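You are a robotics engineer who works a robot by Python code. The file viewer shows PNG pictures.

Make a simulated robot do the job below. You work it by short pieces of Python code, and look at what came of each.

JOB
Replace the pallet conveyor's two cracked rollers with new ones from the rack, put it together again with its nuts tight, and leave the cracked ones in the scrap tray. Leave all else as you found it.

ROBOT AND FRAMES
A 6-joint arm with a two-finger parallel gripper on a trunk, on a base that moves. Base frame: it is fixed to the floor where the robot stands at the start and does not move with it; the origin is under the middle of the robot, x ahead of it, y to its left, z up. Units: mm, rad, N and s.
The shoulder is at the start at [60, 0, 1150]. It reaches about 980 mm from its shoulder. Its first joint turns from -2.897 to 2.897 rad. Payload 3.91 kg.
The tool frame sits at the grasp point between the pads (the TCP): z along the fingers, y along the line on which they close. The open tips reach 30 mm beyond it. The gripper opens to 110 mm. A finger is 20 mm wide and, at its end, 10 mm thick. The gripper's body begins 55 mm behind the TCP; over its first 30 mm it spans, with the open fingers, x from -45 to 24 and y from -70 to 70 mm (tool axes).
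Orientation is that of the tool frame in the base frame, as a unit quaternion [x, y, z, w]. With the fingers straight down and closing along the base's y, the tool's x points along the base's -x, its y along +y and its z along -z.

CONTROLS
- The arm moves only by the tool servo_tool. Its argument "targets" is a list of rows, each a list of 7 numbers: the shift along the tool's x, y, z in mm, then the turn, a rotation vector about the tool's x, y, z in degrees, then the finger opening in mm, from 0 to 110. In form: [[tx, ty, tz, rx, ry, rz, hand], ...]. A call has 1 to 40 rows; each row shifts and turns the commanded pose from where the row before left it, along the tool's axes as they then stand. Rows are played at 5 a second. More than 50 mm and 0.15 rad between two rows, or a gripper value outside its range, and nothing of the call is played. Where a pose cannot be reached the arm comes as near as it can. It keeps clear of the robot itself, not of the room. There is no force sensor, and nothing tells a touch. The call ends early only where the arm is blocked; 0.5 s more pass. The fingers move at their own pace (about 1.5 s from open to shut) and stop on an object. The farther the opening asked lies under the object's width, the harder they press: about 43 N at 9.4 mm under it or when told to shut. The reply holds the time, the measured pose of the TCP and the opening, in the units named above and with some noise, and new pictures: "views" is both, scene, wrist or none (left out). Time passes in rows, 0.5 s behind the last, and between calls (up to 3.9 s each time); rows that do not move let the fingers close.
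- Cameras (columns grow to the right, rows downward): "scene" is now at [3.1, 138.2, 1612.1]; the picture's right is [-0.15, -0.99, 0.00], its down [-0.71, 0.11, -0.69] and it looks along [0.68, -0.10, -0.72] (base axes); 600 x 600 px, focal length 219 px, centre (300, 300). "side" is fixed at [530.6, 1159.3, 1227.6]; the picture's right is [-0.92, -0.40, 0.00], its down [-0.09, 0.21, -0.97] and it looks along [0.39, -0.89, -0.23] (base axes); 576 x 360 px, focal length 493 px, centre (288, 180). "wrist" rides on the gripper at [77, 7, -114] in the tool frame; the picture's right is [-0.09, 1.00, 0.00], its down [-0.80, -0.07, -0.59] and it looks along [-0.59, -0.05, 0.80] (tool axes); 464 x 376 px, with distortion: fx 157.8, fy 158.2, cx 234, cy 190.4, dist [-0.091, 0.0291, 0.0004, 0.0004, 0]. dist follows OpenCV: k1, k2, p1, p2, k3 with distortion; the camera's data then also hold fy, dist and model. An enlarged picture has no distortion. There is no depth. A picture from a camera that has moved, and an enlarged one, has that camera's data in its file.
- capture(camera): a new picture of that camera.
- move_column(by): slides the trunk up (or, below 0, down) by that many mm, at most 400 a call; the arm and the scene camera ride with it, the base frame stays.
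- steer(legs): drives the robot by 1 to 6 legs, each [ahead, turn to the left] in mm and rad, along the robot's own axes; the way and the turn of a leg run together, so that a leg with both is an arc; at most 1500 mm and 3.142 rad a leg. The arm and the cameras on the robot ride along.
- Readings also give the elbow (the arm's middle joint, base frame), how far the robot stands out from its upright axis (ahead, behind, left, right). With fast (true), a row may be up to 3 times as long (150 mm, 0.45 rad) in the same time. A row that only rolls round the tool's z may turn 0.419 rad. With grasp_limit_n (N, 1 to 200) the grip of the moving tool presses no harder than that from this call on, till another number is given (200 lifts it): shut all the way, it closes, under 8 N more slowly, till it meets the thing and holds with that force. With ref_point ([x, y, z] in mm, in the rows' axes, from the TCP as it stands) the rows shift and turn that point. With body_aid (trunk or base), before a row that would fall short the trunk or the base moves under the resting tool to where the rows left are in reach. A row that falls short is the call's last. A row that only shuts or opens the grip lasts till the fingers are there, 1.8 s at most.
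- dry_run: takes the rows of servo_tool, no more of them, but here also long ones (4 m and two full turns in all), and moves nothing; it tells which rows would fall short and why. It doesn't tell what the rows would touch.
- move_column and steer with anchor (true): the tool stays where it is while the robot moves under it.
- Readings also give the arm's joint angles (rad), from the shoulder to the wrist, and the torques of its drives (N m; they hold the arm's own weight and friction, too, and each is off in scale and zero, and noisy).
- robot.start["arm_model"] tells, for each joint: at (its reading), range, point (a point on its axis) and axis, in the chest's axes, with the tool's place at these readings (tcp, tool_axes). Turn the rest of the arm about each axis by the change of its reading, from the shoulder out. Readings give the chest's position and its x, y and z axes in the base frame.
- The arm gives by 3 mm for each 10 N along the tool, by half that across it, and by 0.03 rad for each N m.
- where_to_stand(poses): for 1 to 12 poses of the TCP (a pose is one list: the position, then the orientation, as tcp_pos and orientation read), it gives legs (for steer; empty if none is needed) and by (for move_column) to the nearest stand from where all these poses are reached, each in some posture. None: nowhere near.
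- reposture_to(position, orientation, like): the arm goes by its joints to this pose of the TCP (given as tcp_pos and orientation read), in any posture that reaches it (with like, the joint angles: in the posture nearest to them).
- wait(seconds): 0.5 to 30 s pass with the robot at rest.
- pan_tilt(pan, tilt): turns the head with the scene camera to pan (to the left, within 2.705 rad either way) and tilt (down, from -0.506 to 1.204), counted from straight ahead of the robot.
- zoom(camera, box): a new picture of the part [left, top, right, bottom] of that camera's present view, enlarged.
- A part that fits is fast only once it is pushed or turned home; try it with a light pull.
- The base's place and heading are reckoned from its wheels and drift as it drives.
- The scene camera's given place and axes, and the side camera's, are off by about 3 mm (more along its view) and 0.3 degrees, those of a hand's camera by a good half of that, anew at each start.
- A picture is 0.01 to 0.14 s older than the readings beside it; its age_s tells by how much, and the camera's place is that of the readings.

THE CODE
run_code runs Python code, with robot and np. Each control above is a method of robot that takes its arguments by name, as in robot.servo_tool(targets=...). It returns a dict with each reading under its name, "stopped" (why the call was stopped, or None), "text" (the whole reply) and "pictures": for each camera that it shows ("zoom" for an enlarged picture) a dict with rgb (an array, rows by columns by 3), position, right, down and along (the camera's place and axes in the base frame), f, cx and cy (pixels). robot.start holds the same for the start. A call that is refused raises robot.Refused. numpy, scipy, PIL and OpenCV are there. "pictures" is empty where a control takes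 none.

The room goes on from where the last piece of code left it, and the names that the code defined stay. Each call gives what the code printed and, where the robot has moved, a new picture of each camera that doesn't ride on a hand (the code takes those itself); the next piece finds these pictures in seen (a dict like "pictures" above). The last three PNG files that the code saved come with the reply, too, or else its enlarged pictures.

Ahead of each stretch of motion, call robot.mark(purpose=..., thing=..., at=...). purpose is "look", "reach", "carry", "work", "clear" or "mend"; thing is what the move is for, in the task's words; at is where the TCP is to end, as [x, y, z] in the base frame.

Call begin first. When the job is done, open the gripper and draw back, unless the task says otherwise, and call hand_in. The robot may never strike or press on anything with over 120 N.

Request:
begin()

```text
The code runs in /workdir/runs/start0.
time: 0.0
tcp_pos: [433.4, 38.3, 1064.4]
orientation: [0.0, 1.0, 0.0, 0.0]
gripper_width: 110.1
joint angles: [-0.103, 0.197, 0.0, 2.272, 0.0, 0.672, 0.103]
joint torques: [0.44, -12.32, -0.24, -6.33, -0.06, -0.04, -0.01]
elbow: [176.7, 11.9, 1536.4]
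trunk travel left (down, up): [-575.0, 35.0]
robot x, y, heading: [1.6, 0.6, 0.001]
stands out: [484.0, 260.0, 263.0, 263.0]
chest position: [-0.4, 0.7, 1149.8]
chest axes: [[1.0, 0.0, -0.0001], [0.0, 1.0, 0.0], [0.0001, 0.0, 1.0]]
head pan, tilt: [-0.148, 0.806]
at 0 s; pictures: scene, side
```

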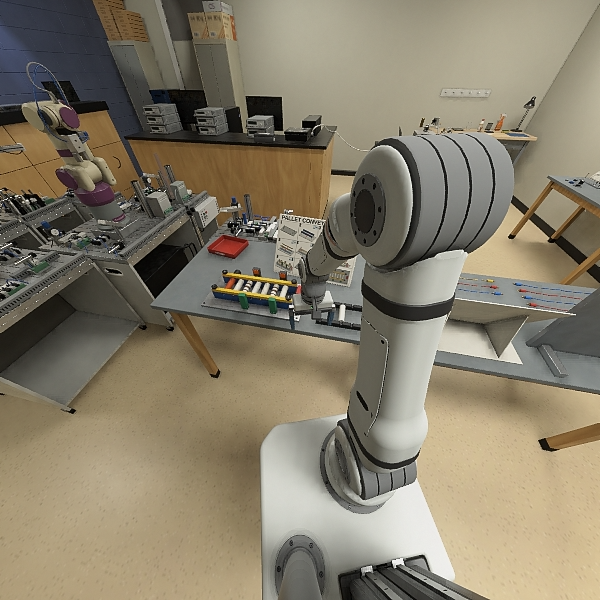

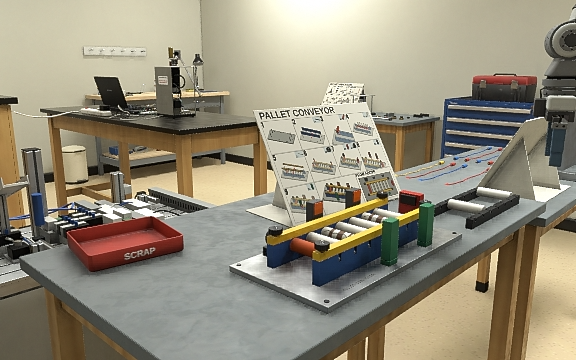

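```python
from PIL import Image
print(robot.start.keys())
print(robot.start['arm_model'])
def save(p,name): Image.fromarray(p['rgb']).save(name)
r=robot.zoom(camera='side',box=[240,90,420,240]); save(r['pictures']['zoom'],'a.png'); print(r['text'])
r=robot.zoom(camera='side',box=[230,180,450,320]); save(r['pictures']['zoom'],'b.png')
r=robot.zoom(camera='scene',box=[200,240,320,340]); save(r['pictures']['zoom'],'c.png')
print({k:(v if k!='rgb' else v.shape) for k,v in r['pictures']['zoom'].items()})
```

```text
dict_keys(['stopped', 'text', 'time', 'tcp_pos', 'orientation', 'gripper_width', 'joint angles', 'joint torques', 'elbow', 'trunk travel left (down, up)', 'robot x, y, heading', 'stands out', 'chest position', 'chest axes', 'head pan, tilt', 'pictures', 'arm_model'])
{'at': [-0.10332, 0.1974, 0.0, 2.2719, 0.0, 0.6723, 0.10332], 'range': [[-2.86234, 2.86234], [-1.46608, 2.05949], [0.0, 0.0], [0.03491, 2.56563], [-2.86234, 2.86234], [-2.00713, 2.00713], [-3.00197, 3.00197]], 'point': [[59.9, 0.0, -159.8], [59.9, 0.0, 0.2], [83.3, 2.4, 117.8], [174.8, 11.9, 385.0], [277.5, 22.5, 315.9], [433.4, 38.7, 119.1], [433.4, 38.7, 49.1]], 'axis': [[0.0001, 0.0, -1.0], [-0.1032, 0.9947, 0.0], [0.0, 0.0, 0.0], [-0.1032, 0.9947, 0.0], [0.6195, 0.0643, -0.7823], [-0.1032, 0.9947, 0.0], [0.0001, 0.0, -1.0]], 'slides': [False, False, False, False, False, False, False], 'tcp': [433.4, 38.7, -85.9], 'tool_axes': [[-1.0, 0.0, -0.0001], [0.0, 1.0, 0.0], [0.0001, 0.0, -1.0]]}
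2.40 times; it has an f, cx and cy of its own
{'position': array([   3.1,  138.2, 1612.1]), 'right': array([-0.1483, -0.9889,  0.    ]), 'down': array([-0.7138,  0.107 , -0.6921]), 'along': array([ 0.6845, -0.1026, -0.7218]), 'f': 1095.2, 'cx': 500.0, 'cy': 350.0, 'age_s': 0.028, 'rgb': (600, 600, 3)}
at 0 s; pictures: a.png, b.png, c.png
```

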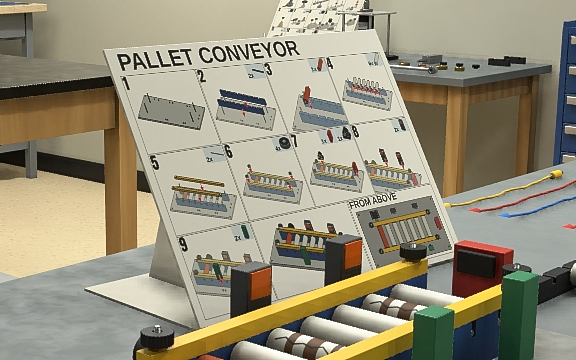

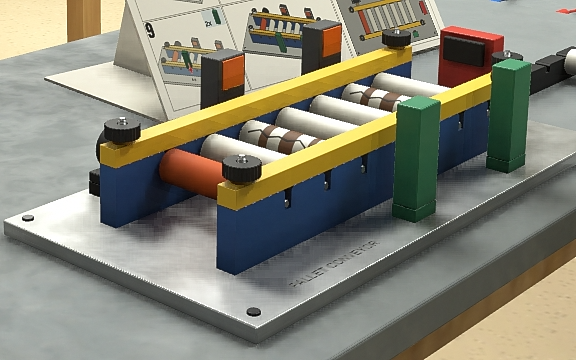

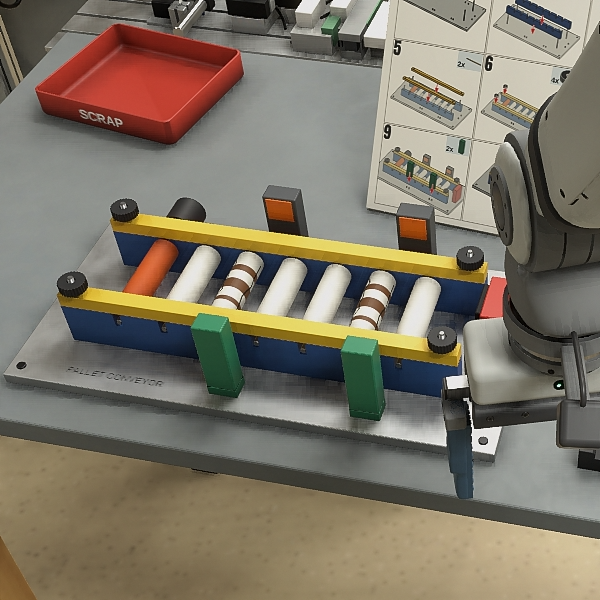

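```python
def Z(cam,box,name,up=None):
    r=robot.zoom(camera=cam,box=box); p=r['pictures']['zoom']
    im=Image.fromarray(p['rgb'])
    if up: im=im.resize((int(im.width*up),int(im.height*up)),Image.LANCZOS)
    im.save(name); return p
p=Z('side',[260,110,356,170],'a.png',2)
p=Z('side',[310,110,406,170],'b.png',2)
p=Z('side',[270,145,366,205],'c.png',2)
```

```text
at 0 s; pictures: a.png, b.png, c.png
```

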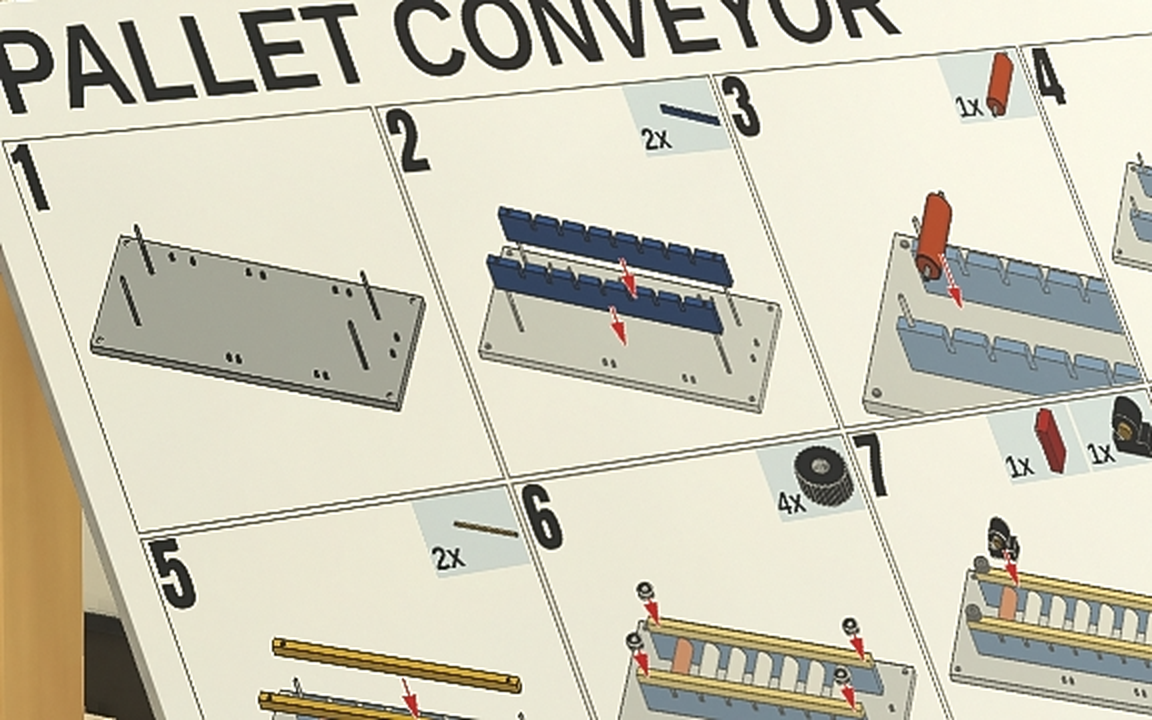

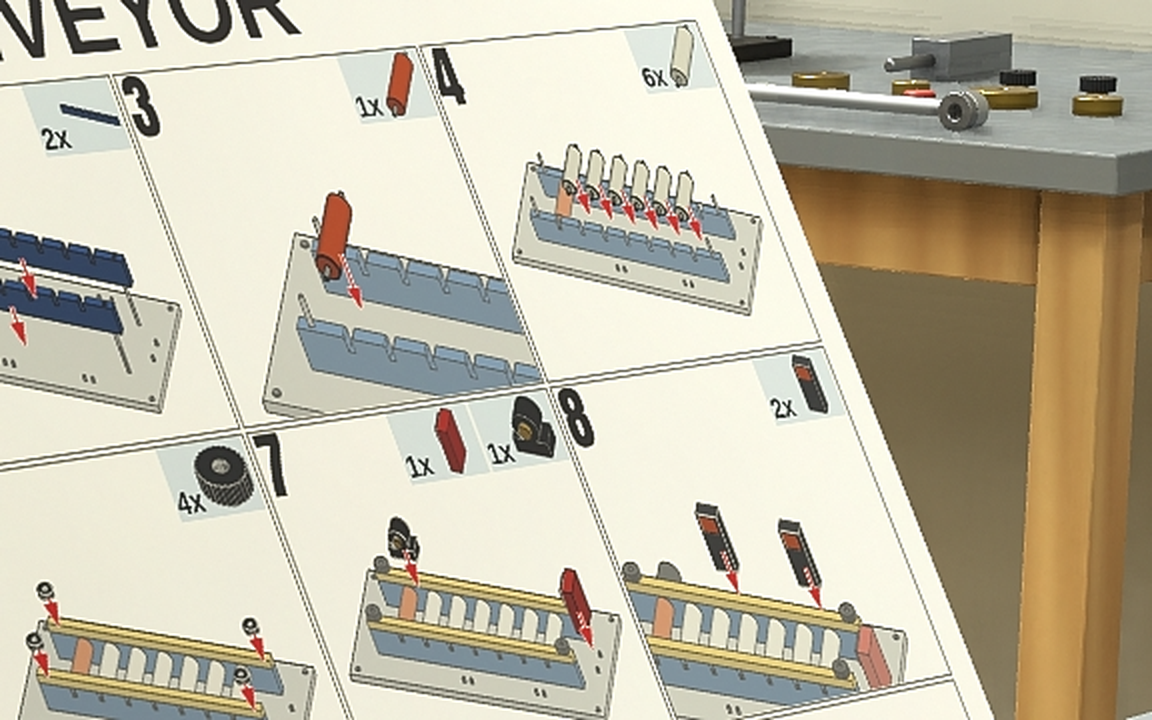

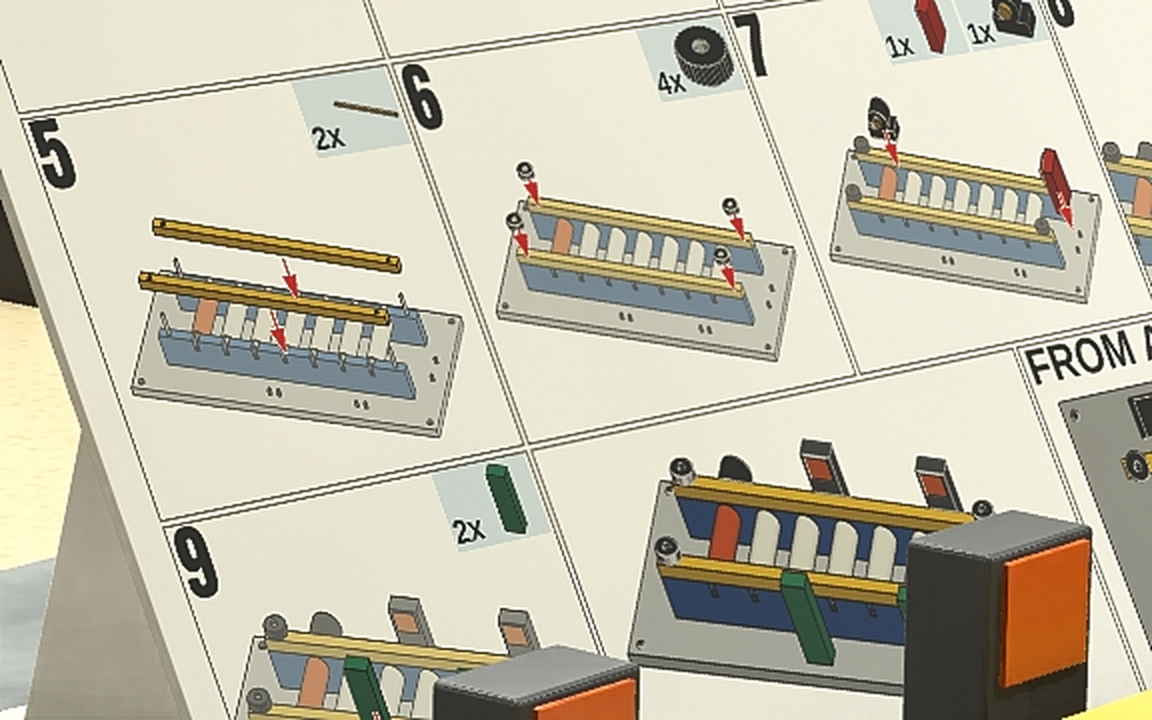

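```python
p=Z('side',[310,145,406,205],'a.png',2)
p=Z('scene',[265,205,345,285],'b.png',1.8)
p=Z('side',[430,170,526,230],'c.png',2)
```

```text
at 0 s; pictures: a.png, b.png, c.png
```

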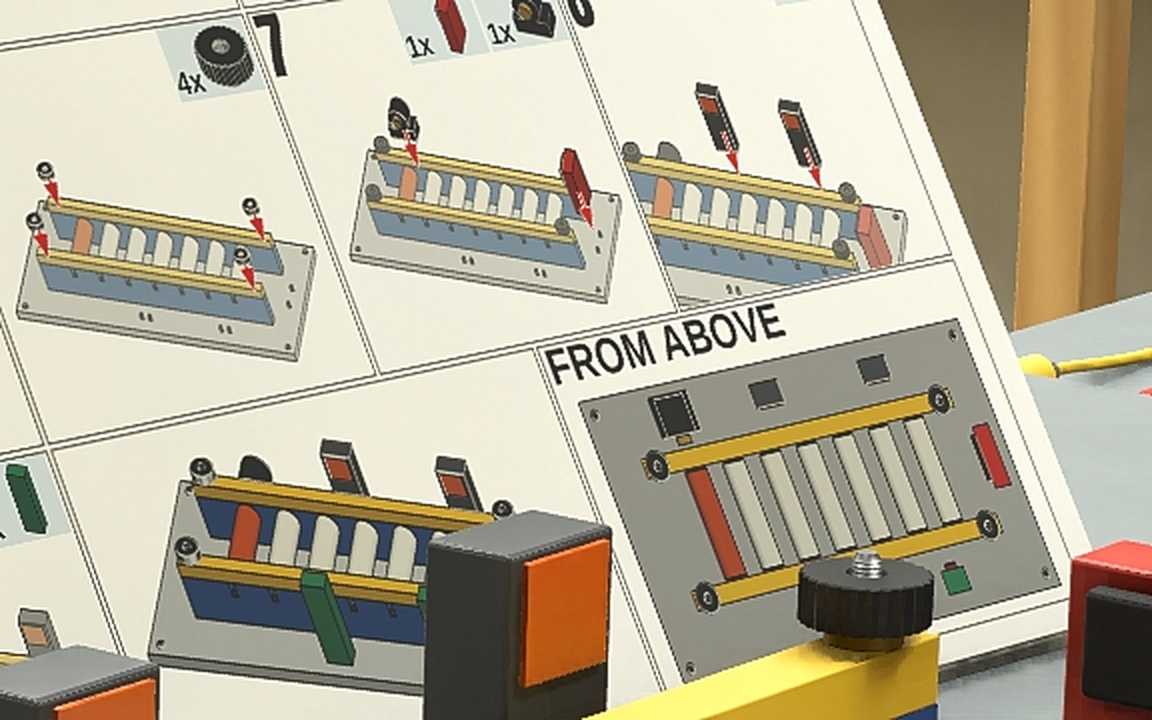

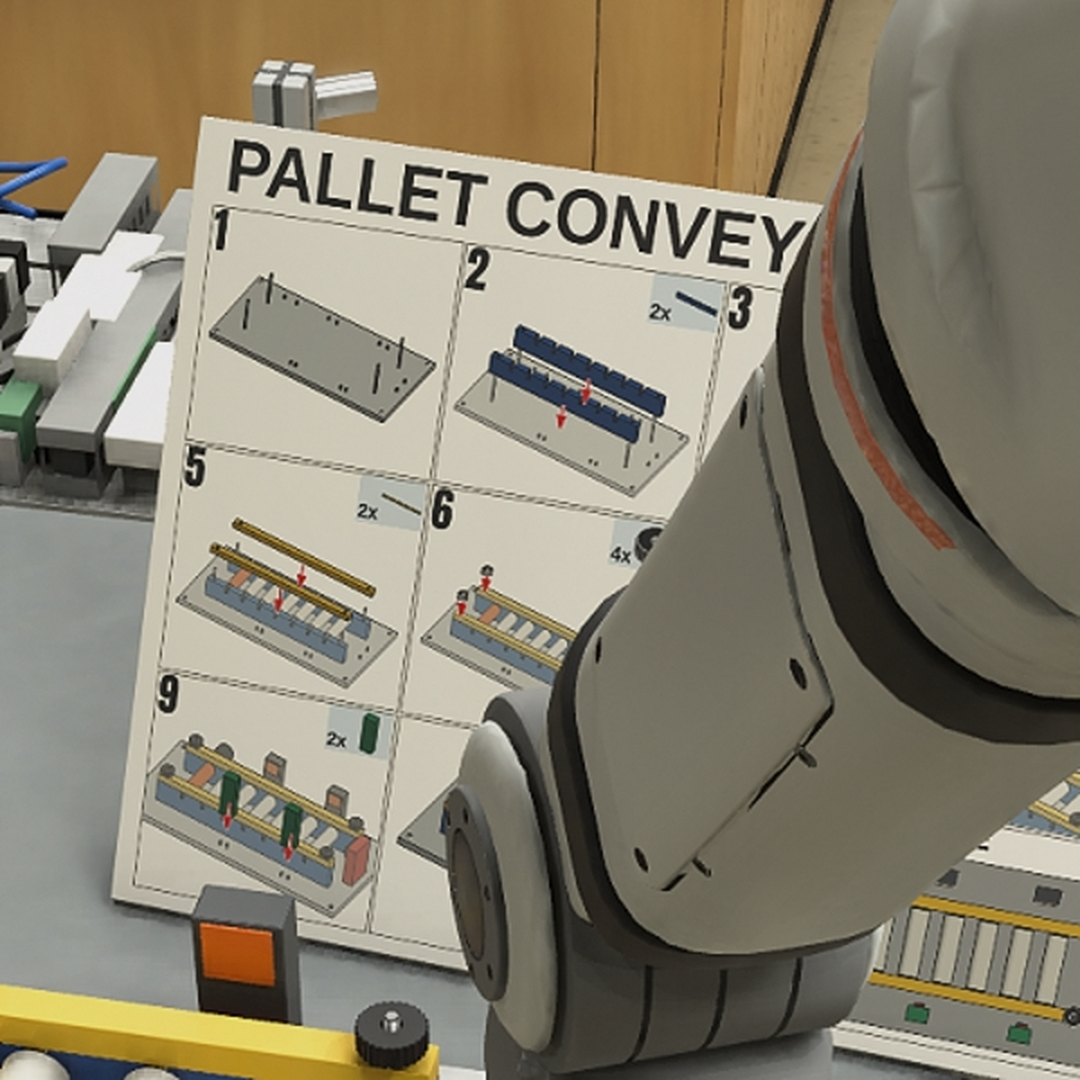

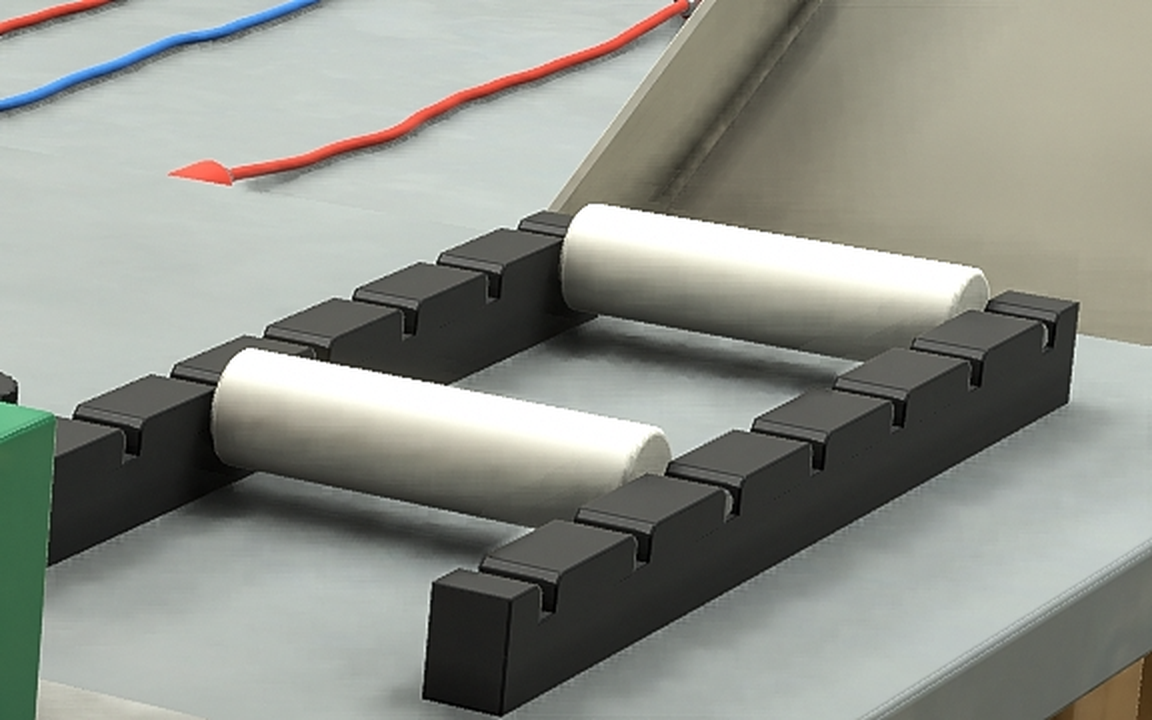

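```python
S1=Z('side',[250,205,346,265],'a.png',2)
S2=Z('side',[340,180,436,240],'b.png',2)
S3=Z('side',[290,230,386,290],'c.png',2)
```

```text
at 0 s; pictures: a.png, b.png, c.png
```

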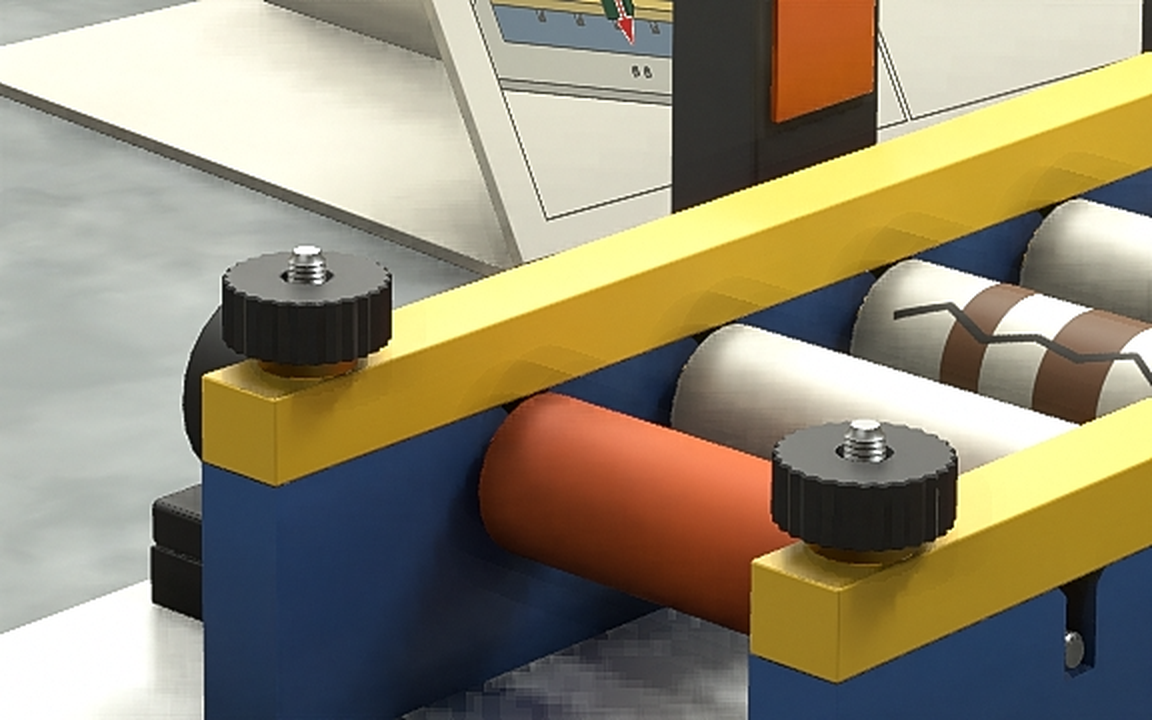

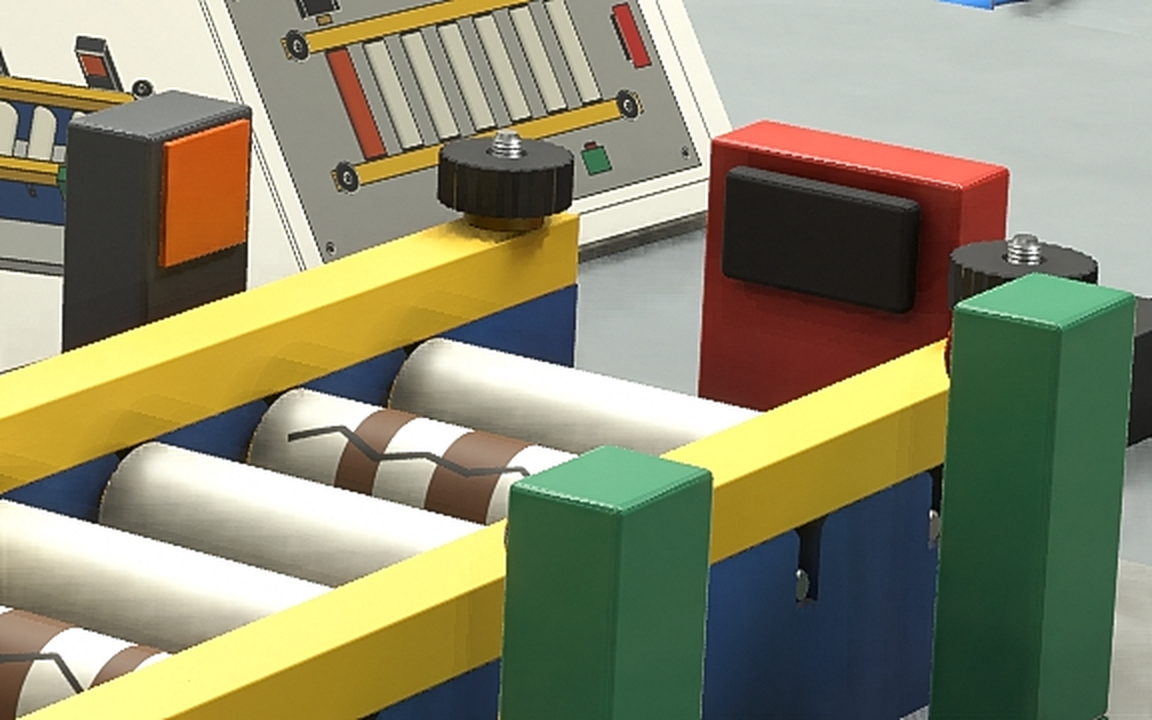

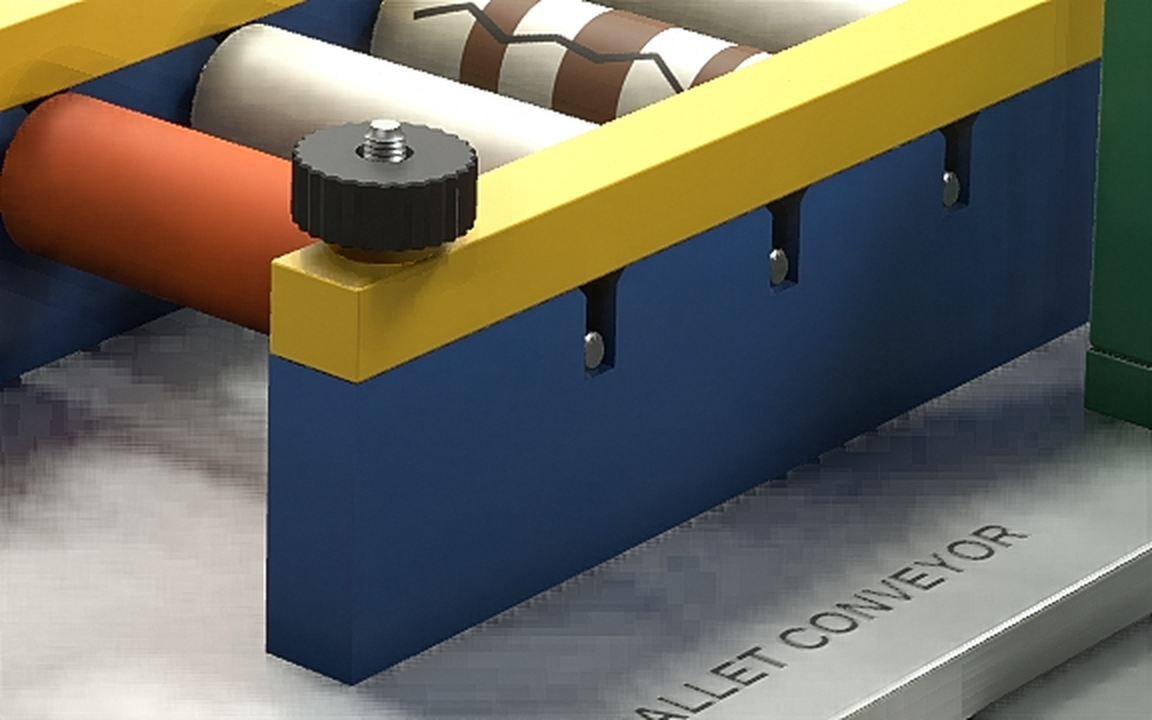

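```python
C1=Z('scene',[200,260,260,320],'a.png',1.8)
C2=Z('scene',[250,270,310,330],'b.png',1.8)
r=robot.capture(camera='wrist'); W0=r['pictures']['wrist']; Image.fromarray(W0['rgb']).resize((928,752),Image.LANCZOS).save('c.png')
print({k:(v if k!='rgb' else v.shape) for k,v in W0.items()})
```

```text
{'position': array([ 356.8,   46.1, 1178. ]), 'right': array([8.780e-02, 9.961e-01, 7.000e-04]), 'down': array([ 0.8012, -0.071 ,  0.5941]), 'along': array([ 0.5918, -0.0515, -0.8044]), 'f': 157.8, 'cx': 234.0, 'cy': 190.4, 'fy': 158.2, 'dist': array([-0.091 ,  0.0291,  0.0004,  0.0004,  0.    ]), 'model': 'radial', 'age_s': 0.042, 'rgb': (376, 464, 3)}
at 0 s; pictures: a.png, b.png, c.png
```

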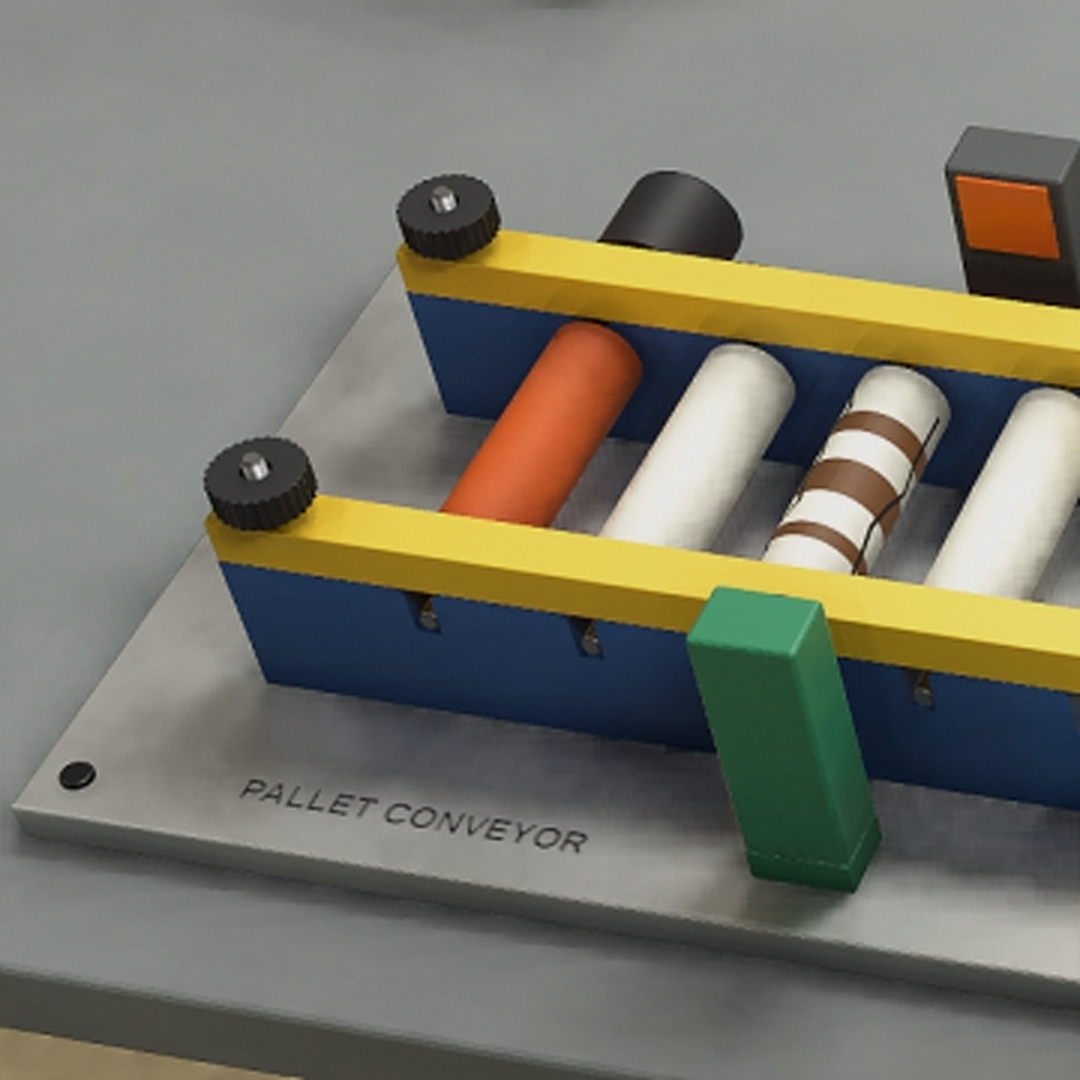

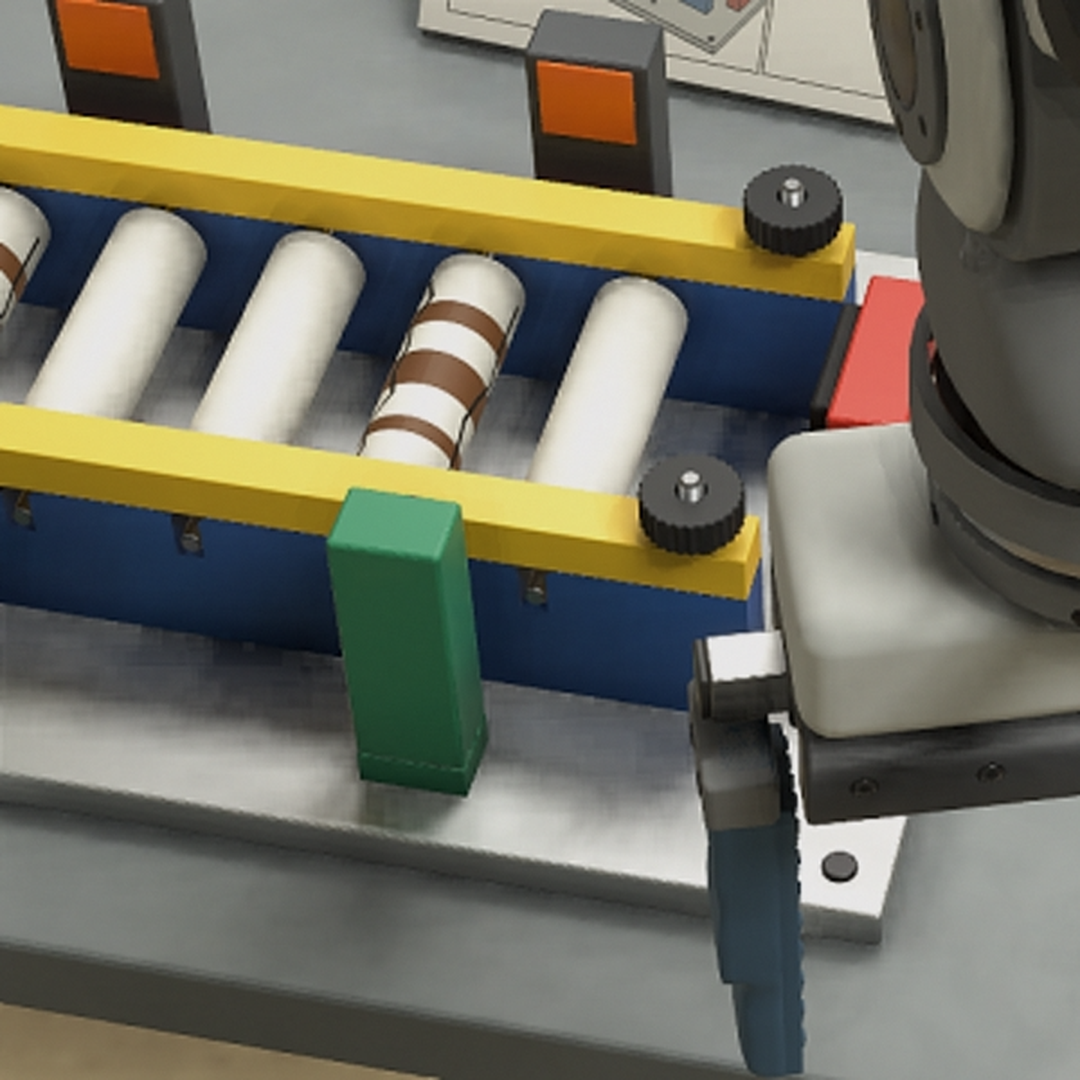

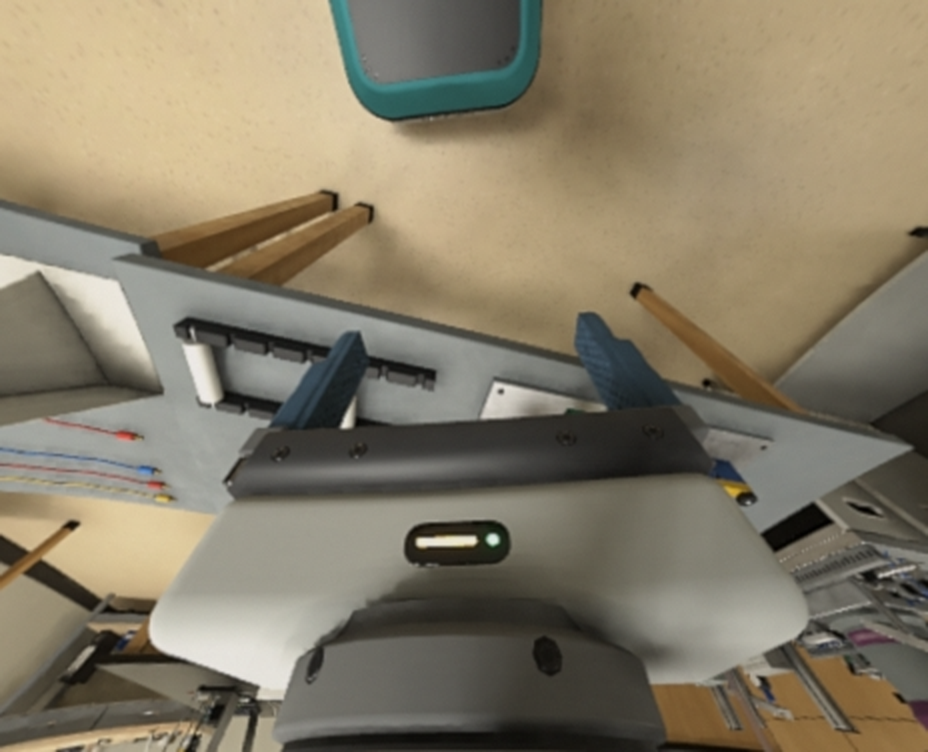

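```python
import cv2
from scipy.spatial.transform import Rotation as Rot
np.set_printoptions(precision=2,suppress=True,linewidth=160)
def ray(p,u,v,up=1):
    u=u/up; v=v/up
    if 'dist' in p and p.get('dist') is not None and np.any(p['dist']):
        K=np.array([[p['f'],0,p['cx']],[0,p['fy'],p['cy']],[0,0,1.]])
        x,y=cv2.undistortPoints(np.array([[[u,v]]],float),K,np.array(p['dist']))[0,0]
    else:
        x=(u-p['cx'])/p['f']; y=(v-p['cy'])/p.get('fy',p['f'])
    d=p['along']+x*p['right']+y*p['down']
    return np.array(p['position'],float),d/np.linalg.norm(d)
def tri(*rays):
    A=np.zeros((3,3));b=np.zeros(3)
    for o,d in rays:
        M=np.eye(3)-np.outer(d,d);A+=M;b+=M@o
    X=np.linalg.solve(A,b)
    return X,[round(float(np.linalg.norm(np.cross(X-o,d))),2) for o,d in rays]
def onz(r,z):
    o,d=r; return o+d*(z-o[2])/d[2]
def proj(p,X,up=1):
    X=np.array(X,float)-p['position']; z=X@p['along']; x=X@p['right']/z; y=X@p['down']/z
    if 'dist' in p and p.get('dist') is not None and np.any(p['dist']):
        k1,k2,p1,p2,k3=p['dist']; r2=x*x+y*y; s=1+k1*r2+k2*r2*r2+k3*r2**3
        x,y=x*s+2*p1*x*y+p2*(r2+2*x*x), y*s+p1*(r2+2*y*y)+2*p2*x*y
    return np.array([p['cx']+p['f']*x,p['cy']+p.get('fy',p['f'])*y])*up
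pts={
'studFL':(ray(S1,306,250,2),ray(C1,442,193,1.8)),
'studNL':(ray(S1,865,425,2),ray(C1,253,459,1.8)),
'studFR':(ray(S2,507,135,2),ray(C2,792,185,1.8)),
'studNR':(ray(S2,1023,239,2),ray(C2,690,479,1.8)),
'railNL_top_near':(ray(S3,359,290,2),ray(C1,206,524,1.8)),
'railNL_bot_near':(ray(S3,358,382,2),ray(C1,220,561,1.8)),
'blueNL_bot_near':(ray(S3,354,685,2),ray(C1,268,682,1.8)),
'railFL_top_near':(ray(S1,277,400,2),ray(C1,397,256,1.8)),
'railFL_bot_near':(ray(S1,277,485,2),ray(C1,409,292,1.8)),
'railFR_top_near':(ray(S2,578,214,2),ray(C2,846,261,1.8)),
'railFR_bot_near':(ray(S2,577,283,2),ray(C2,841,301,1.8)),
'axle1':(ray(S3,594,350,2),ray(C1,429,617,1.8)),
'axle2':(ray(S3,779,266,2),ray(C1,590,642,1.8)),
'axle5':(ray(S2,802,583,2),ray(C2,191,541,1.8)),
'green1_top_nl':(ray(S2,621,512,2),ray(C1,689,641,1.8)),
'green2_top_nl':(ray(S2,1060,328,2),ray(C2,329,546,1.8)),
'sens2_top_nl':(ray(S2,163,141,2),ray(C2,528,56,1.8)),
}
P={}
for k,v in pts.items():
    X,e=tri(*v);P[k]=X;print(k,X,e)
print(np.linalg.norm(P['studFL']-P['studFR']),np.linalg.norm(P['studNL']-P['studNR']),np.linalg.norm(P['studFL']-P['studNL']),np.linalg.norm(P['studFR']-P['studNR']))
```

```text
studFL [895.7  378.38 936.94] [0.62, 0.62]
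studNL [791.87 416.1  937.2 ] [0.07, 0.07]
studFR [773.81  51.04 937.34] [0.29, 0.29]
studNR [670.42  89.26 937.79] [0.19, 0.19]
railNL_top_near [789.55 432.52 918.97] [0.0, 0.0]
railNL_bot_near [789.52 432.78 905.63] [0.21, 0.21]
blueNL_bot_near [789.55 433.06 860.43] [0.57, 0.57]
railFL_top_near [893.18 394.65 918.65] [0.43, 0.43]
railFL_bot_near [893.41 394.74 905.27] [0.16, 0.16]
railFR_top_near [761.88  38.73 919.71] [0.2, 0.2]
railFR_bot_near [761.17  40.29 906.23] [0.09, 0.09]
axle1 [771.79 381.33 894.32] [0.76, 0.76]
axle2 [755.95 339.51 894.68] [0.74, 0.74]
axle5 [688.76 211.44 910.92] [3.47, 3.47]
green1_top_nl [699.16 301.71 946.46] [0.2, 0.2]
green2_top_nl [652.21 175.74 946.6 ] [0.11, 0.11]
sens2_top_nl [824.83 114.75 946.35] [0.04, 0.04]
349.3008002464151 348.6805368340485 110.46141703907651 110.23252304501737
at 0 s; pictures: none, as the robot has not moved
```

```python
S4=Z('side',[55,195,199,285],'a.png',2)
C3=Z('scene',[200,225,260,285],'b.png',1.8)
C4=Z('scene',[305,285,375,355],'c.png',1.8)
S5=robot.zoom(camera='side',box=[430,170,526,230])['pictures']['zoom']
SIDE0=robot.start['pictures']['side']; SC0=robot.start['pictures']['scene']
```

```text
at 0 s; pictures: a.png, b.png, c.png
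```

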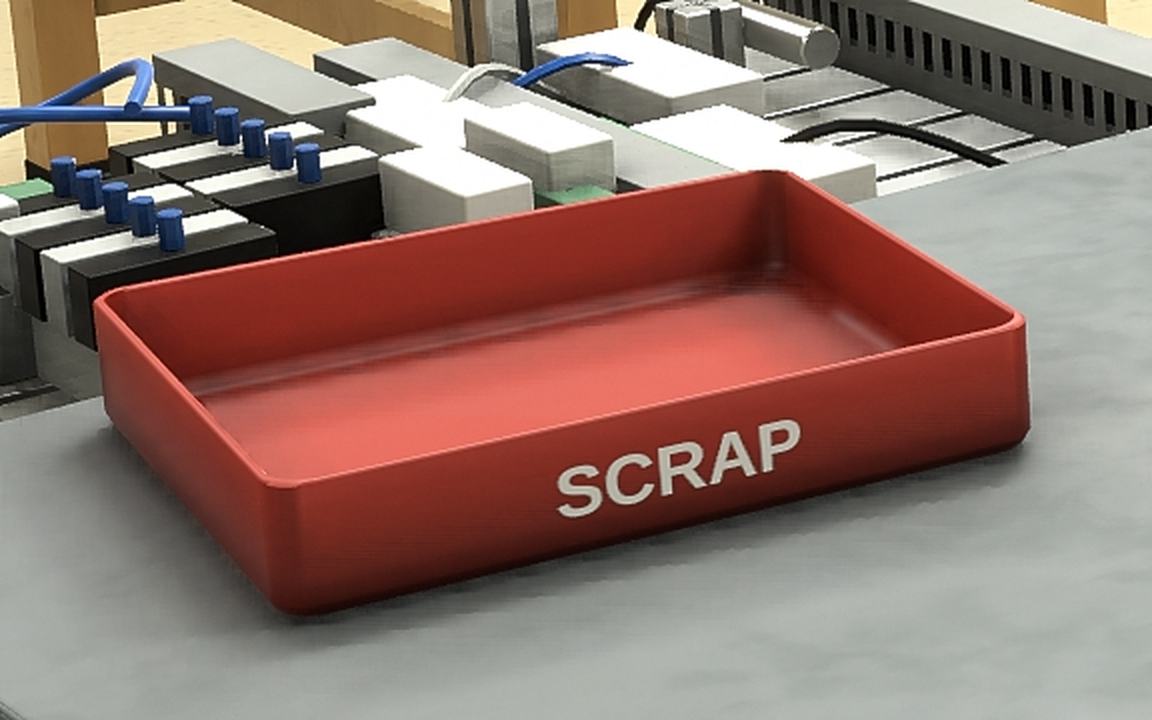

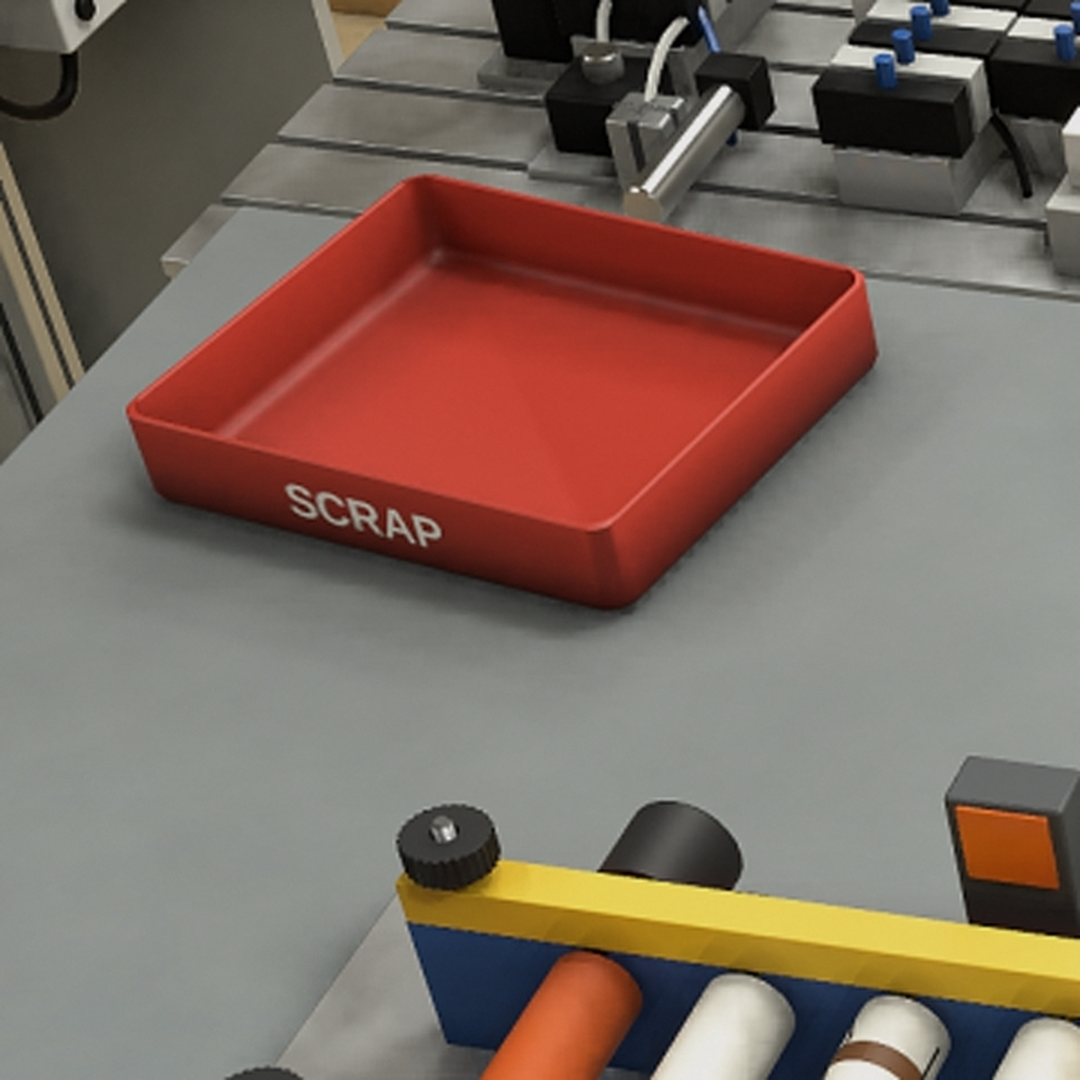

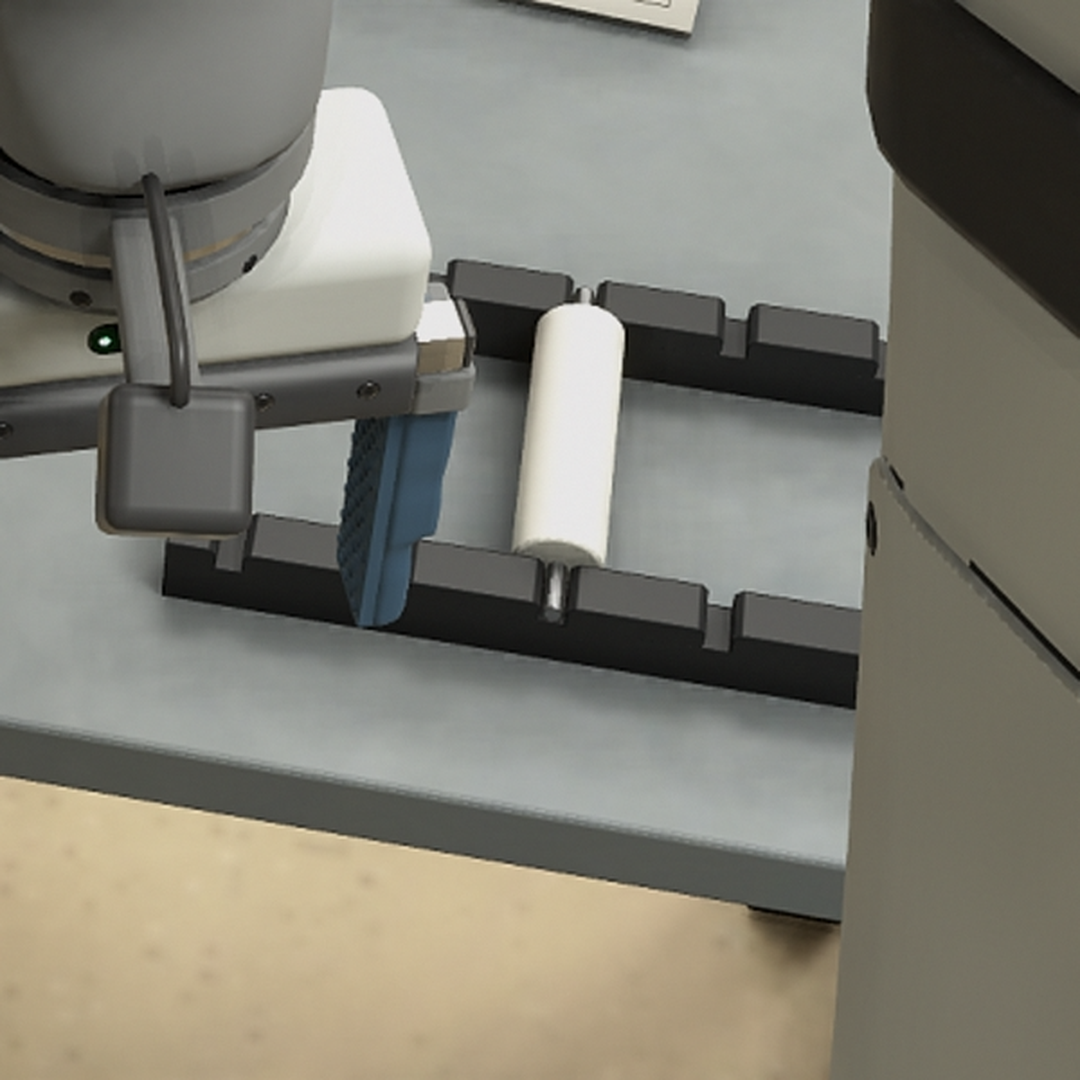

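```python
O=np.mean([P[k] for k in ['studFL','studNL','studFR','studNR']],0); O[2]=0
vv=(P['studFL']+P['studNL']-P['studFR']-P['studNR']); vv[2]=0; vv/=np.linalg.norm(vv)
uu=np.array([vv[1],-vv[0],0]); print(O,uu,vv,np.degrees(np.arctan2(uu[1],uu[0])))
def toC(X): X=np.array(X)-O; return np.array([X@uu,X@vv,X[2]])
def frC(c): return O+c[0]*uu+c[1]*vv+np.array([0,0,c[2]])
for k in P: print(k,toC(P[k]))
pts={
'trayNL':(ray(S4,280,487,2),ray(C3,128,413,1.8)),
'trayNR':(ray(S4,1022,318,2),ray(C3,603,529,1.8)),
'trayFR':(ray(S4,780,171,2),ray(C3,860,271,1.8)),
'trayFL':(ray(S4,98,297,2),ray(C3,418,176,1.8)),
'rack_botNL':(ray(S5,502,716,2),ray(C4,163,594,1.8)),
'rack_ax3':(ray(S5,730,503,2),ray(C4,553,613,1.8)),
'rack_slot4':(ray(S5,817,470,2),ray(C4,716,650,1.8)),
'rack_slot1':(ray(S5,548,615,2),ray(C4,228,570,1.8)),
}
for k,v in pts.items():
    X,e=tri(*v);P[k]=X;print(k,X,e,toC(X))
print('edge',[toC(onz(ray(C4,u,v,1.8),850)) for u,v in [(0,718),(840,865)]])
print('table corners',[toC(onz(ray(SC0,u,v),850)) for u,v in [(151,305),(213,236)]],[toC(onz(ray(SIDE0,u,v),850)) for u,v in [(20,257),(545,203)]])
print('board',toC(onz(ray(C2,420,33,1.8),850)),toC(onz(ray(C4,690,34,1.8),850)))
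print('board top',toC(tri(ray(SIDE0,253.5,110.5),ray(SC0,280,213.7))[0]))
print('plate',toC(onz(ray(C1,13,806,1.8),860.5)),toC(onz(ray(C2,881,917,1.8),860.5)),toC(onz(ray(SIDE0,229.5,266),860.5)))
print('rack ax7',toC(onz(ray(S5,1047,335,2),P['rack_ax3'][2])))
print('robot',toC([0,0,0]))
```

```text
[782.95 233.69   0.  ] [ 0.94 -0.35  0.  ] [0.35 0.94 0.  ] -20.4039279735677
studFL [ 55.23 174.92 936.94]
studNL [-55.23 174.07 937.2 ]
studFR [  55.12 -174.38  937.34]
studNR [ -55.12 -174.61  937.79]
railNL_top_near [-63.13 188.65 918.97]
railNL_bot_near [-63.25 188.88 905.63]
blueNL_bot_near [-63.32 189.16 860.43]
railFL_top_near [ 47.2  189.29 918.65]
railFL_bot_near [ 47.39 189.45 905.27]
railFR_top_near [  48.22 -190.08  919.71]
railFR_bot_near [  47.01 -188.87  906.23]
axle1 [-61.93 134.48 894.32]
axle2 [-62.2   89.76 894.68]
axle5 [-80.52 -53.7  910.92]
green1_top_nl [-102.25   34.53  946.46]
green2_top_nl [-102.33  -99.9   946.6 ]
sens2_top_nl [ 80.72 -96.88 946.35]
trayNL [1208.24  521.01  880.44] [0.66, 0.66] [298.44 417.56 880.44]
trayNR [1115.64  360.25  881.77] [1.28, 1.28] [267.69 234.61 881.77]
trayFR [1257.34  280.56  882.06] [0.36, 0.36] [428.28 209.32 882.06]
trayFL [1352.12  439.79  880.16] [1.0, 1.0] [461.6  391.59 880.16]
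rack_botNL [574.69 -16.26 849.77] [0.4, 0.4] [-108.05 -306.88  849.77]
rack_ax3 [ 538.07 -117.08  869.13] [0.21, 0.21] [-107.22 -414.14  869.13]
rack_slot4 [ 521.66 -158.72  866.45] [0.22, 0.22] [-108.08 -458.89  866.45]
rack_slot1 [568.34 -32.62 866.11] [0.12, 0.12] [-108.29 -324.42  866.11]
edge [array([-159.21, -269.79,  850.  ]), array([-159.96, -496.49,  850.  ])]
table corners [array([-159.12,  470.21,  850.  ]), array([478.79, 481.53, 850.  ])] [array([470.71, 485.43, 850.  ]), array([-157.52, -666.37,  850.  ])]
board [197.31 -23.31 850.  ] [ 158.38 -440.79  850.  ]
board top [ 345.51  -37.8  1113.82]
plate [-117.63  233.    860.5 ] [-116.94 -234.54  860.5 ] [114.06 238.29 860.5 ]
rack ax7 [-106.48 -594.53  869.13]
robot [-652.35 -492.      0.  ]
at 0 s; pictures: none, as the robot has not moved
```

```python
for z in (960,990): print(z,[onz(ray(SC0,u,v),z) for u,v in [(278,425),(262,445),(345,416),(262,590)]])
for z in (200,300,400): print(z,[onz(ray(W0,u,v,2),z) for u,v in [(390,120),(500,103),(345,75),(538,60)]])
print('legs',[toC(onz(ray(SC0,u,v),0)) for u,v in [(215,375),(547,447)]],[toC(onz(ray(W0,u,v,2),0)) for u,v in [(637,290),(365,212),(328,200)]])
HEAD=np.arctan2(uu[1],uu[0])
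def Rdown(yaw): # yaw: CCW from above, 0 = closing along base y, camera toward -x
    return Rot.from_euler('z',yaw)*Rot.from_quat([0,1,0,0])
def pose(c,yawdeg=0): return list(frC(c))+list(Rdown(HEAD+np.radians(yawdeg)).as_quat())
poses=[pose([55,175,950]),pose([-55,175,950]),pose([55,-175,950]),pose([-55,-175,950]),pose([-55,-20,940],90),pose([-45,-594,895]),pose([330,280,900]),pose([-55,0,1050])]
r=robot.where_to_stand(poses=poses); print(r['text'])
p=Z('scene',[230,380,480,600],'a.png',1.5)
p=Z('side',[480,0,576,200],'b.png',2)
```

```text
960 [array([173.58, 171.96, 960.  ]), array([134.41, 215.47, 960.  ]), array([168.43, -11.06, 960.  ]), array([-90.43, 222.06, 960.  ])]
990 [array([165.74, 170.4 , 990.  ]), array([128.37, 211.92, 990.  ]), array([160.82,  -4.19, 990.  ]), array([-86.13, 218.2 , 990.  ])]
200 [array([ 259.67, -139.13,  200.  ]), array([251.65, 133.64, 200.  ]), array([ 165.82, -225.87,  200.  ]), array([181.5 , 223.03, 200.  ])]
300 [array([ 269.6 , -120.19,  300.  ]), array([262.4 , 124.69, 300.  ]), array([ 185.35, -198.06,  300.  ]), array([199.43, 204.94, 300.  ])]
400 [array([ 279.53, -101.25,  400.  ]), array([273.15, 115.74, 400.  ]), array([ 204.88, -170.26,  400.  ]), array([217.35, 186.85, 400.  ])]
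legs [array([-99.8, 431.2,   0. ]), array([ -106.12, -1803.02,     0.  ])] [array([-98. , 430.1,   0. ]), array([ -90.92, -621.1 ,    0.  ]), array([ -98.34, -747.41,    0.  ])]
legs: [[0.0, 0.588], [540.8, 0.0], [0.0, -0.588]]
by: -200.0
at 0 s; pictures: scene, side, a.png, b.png
```

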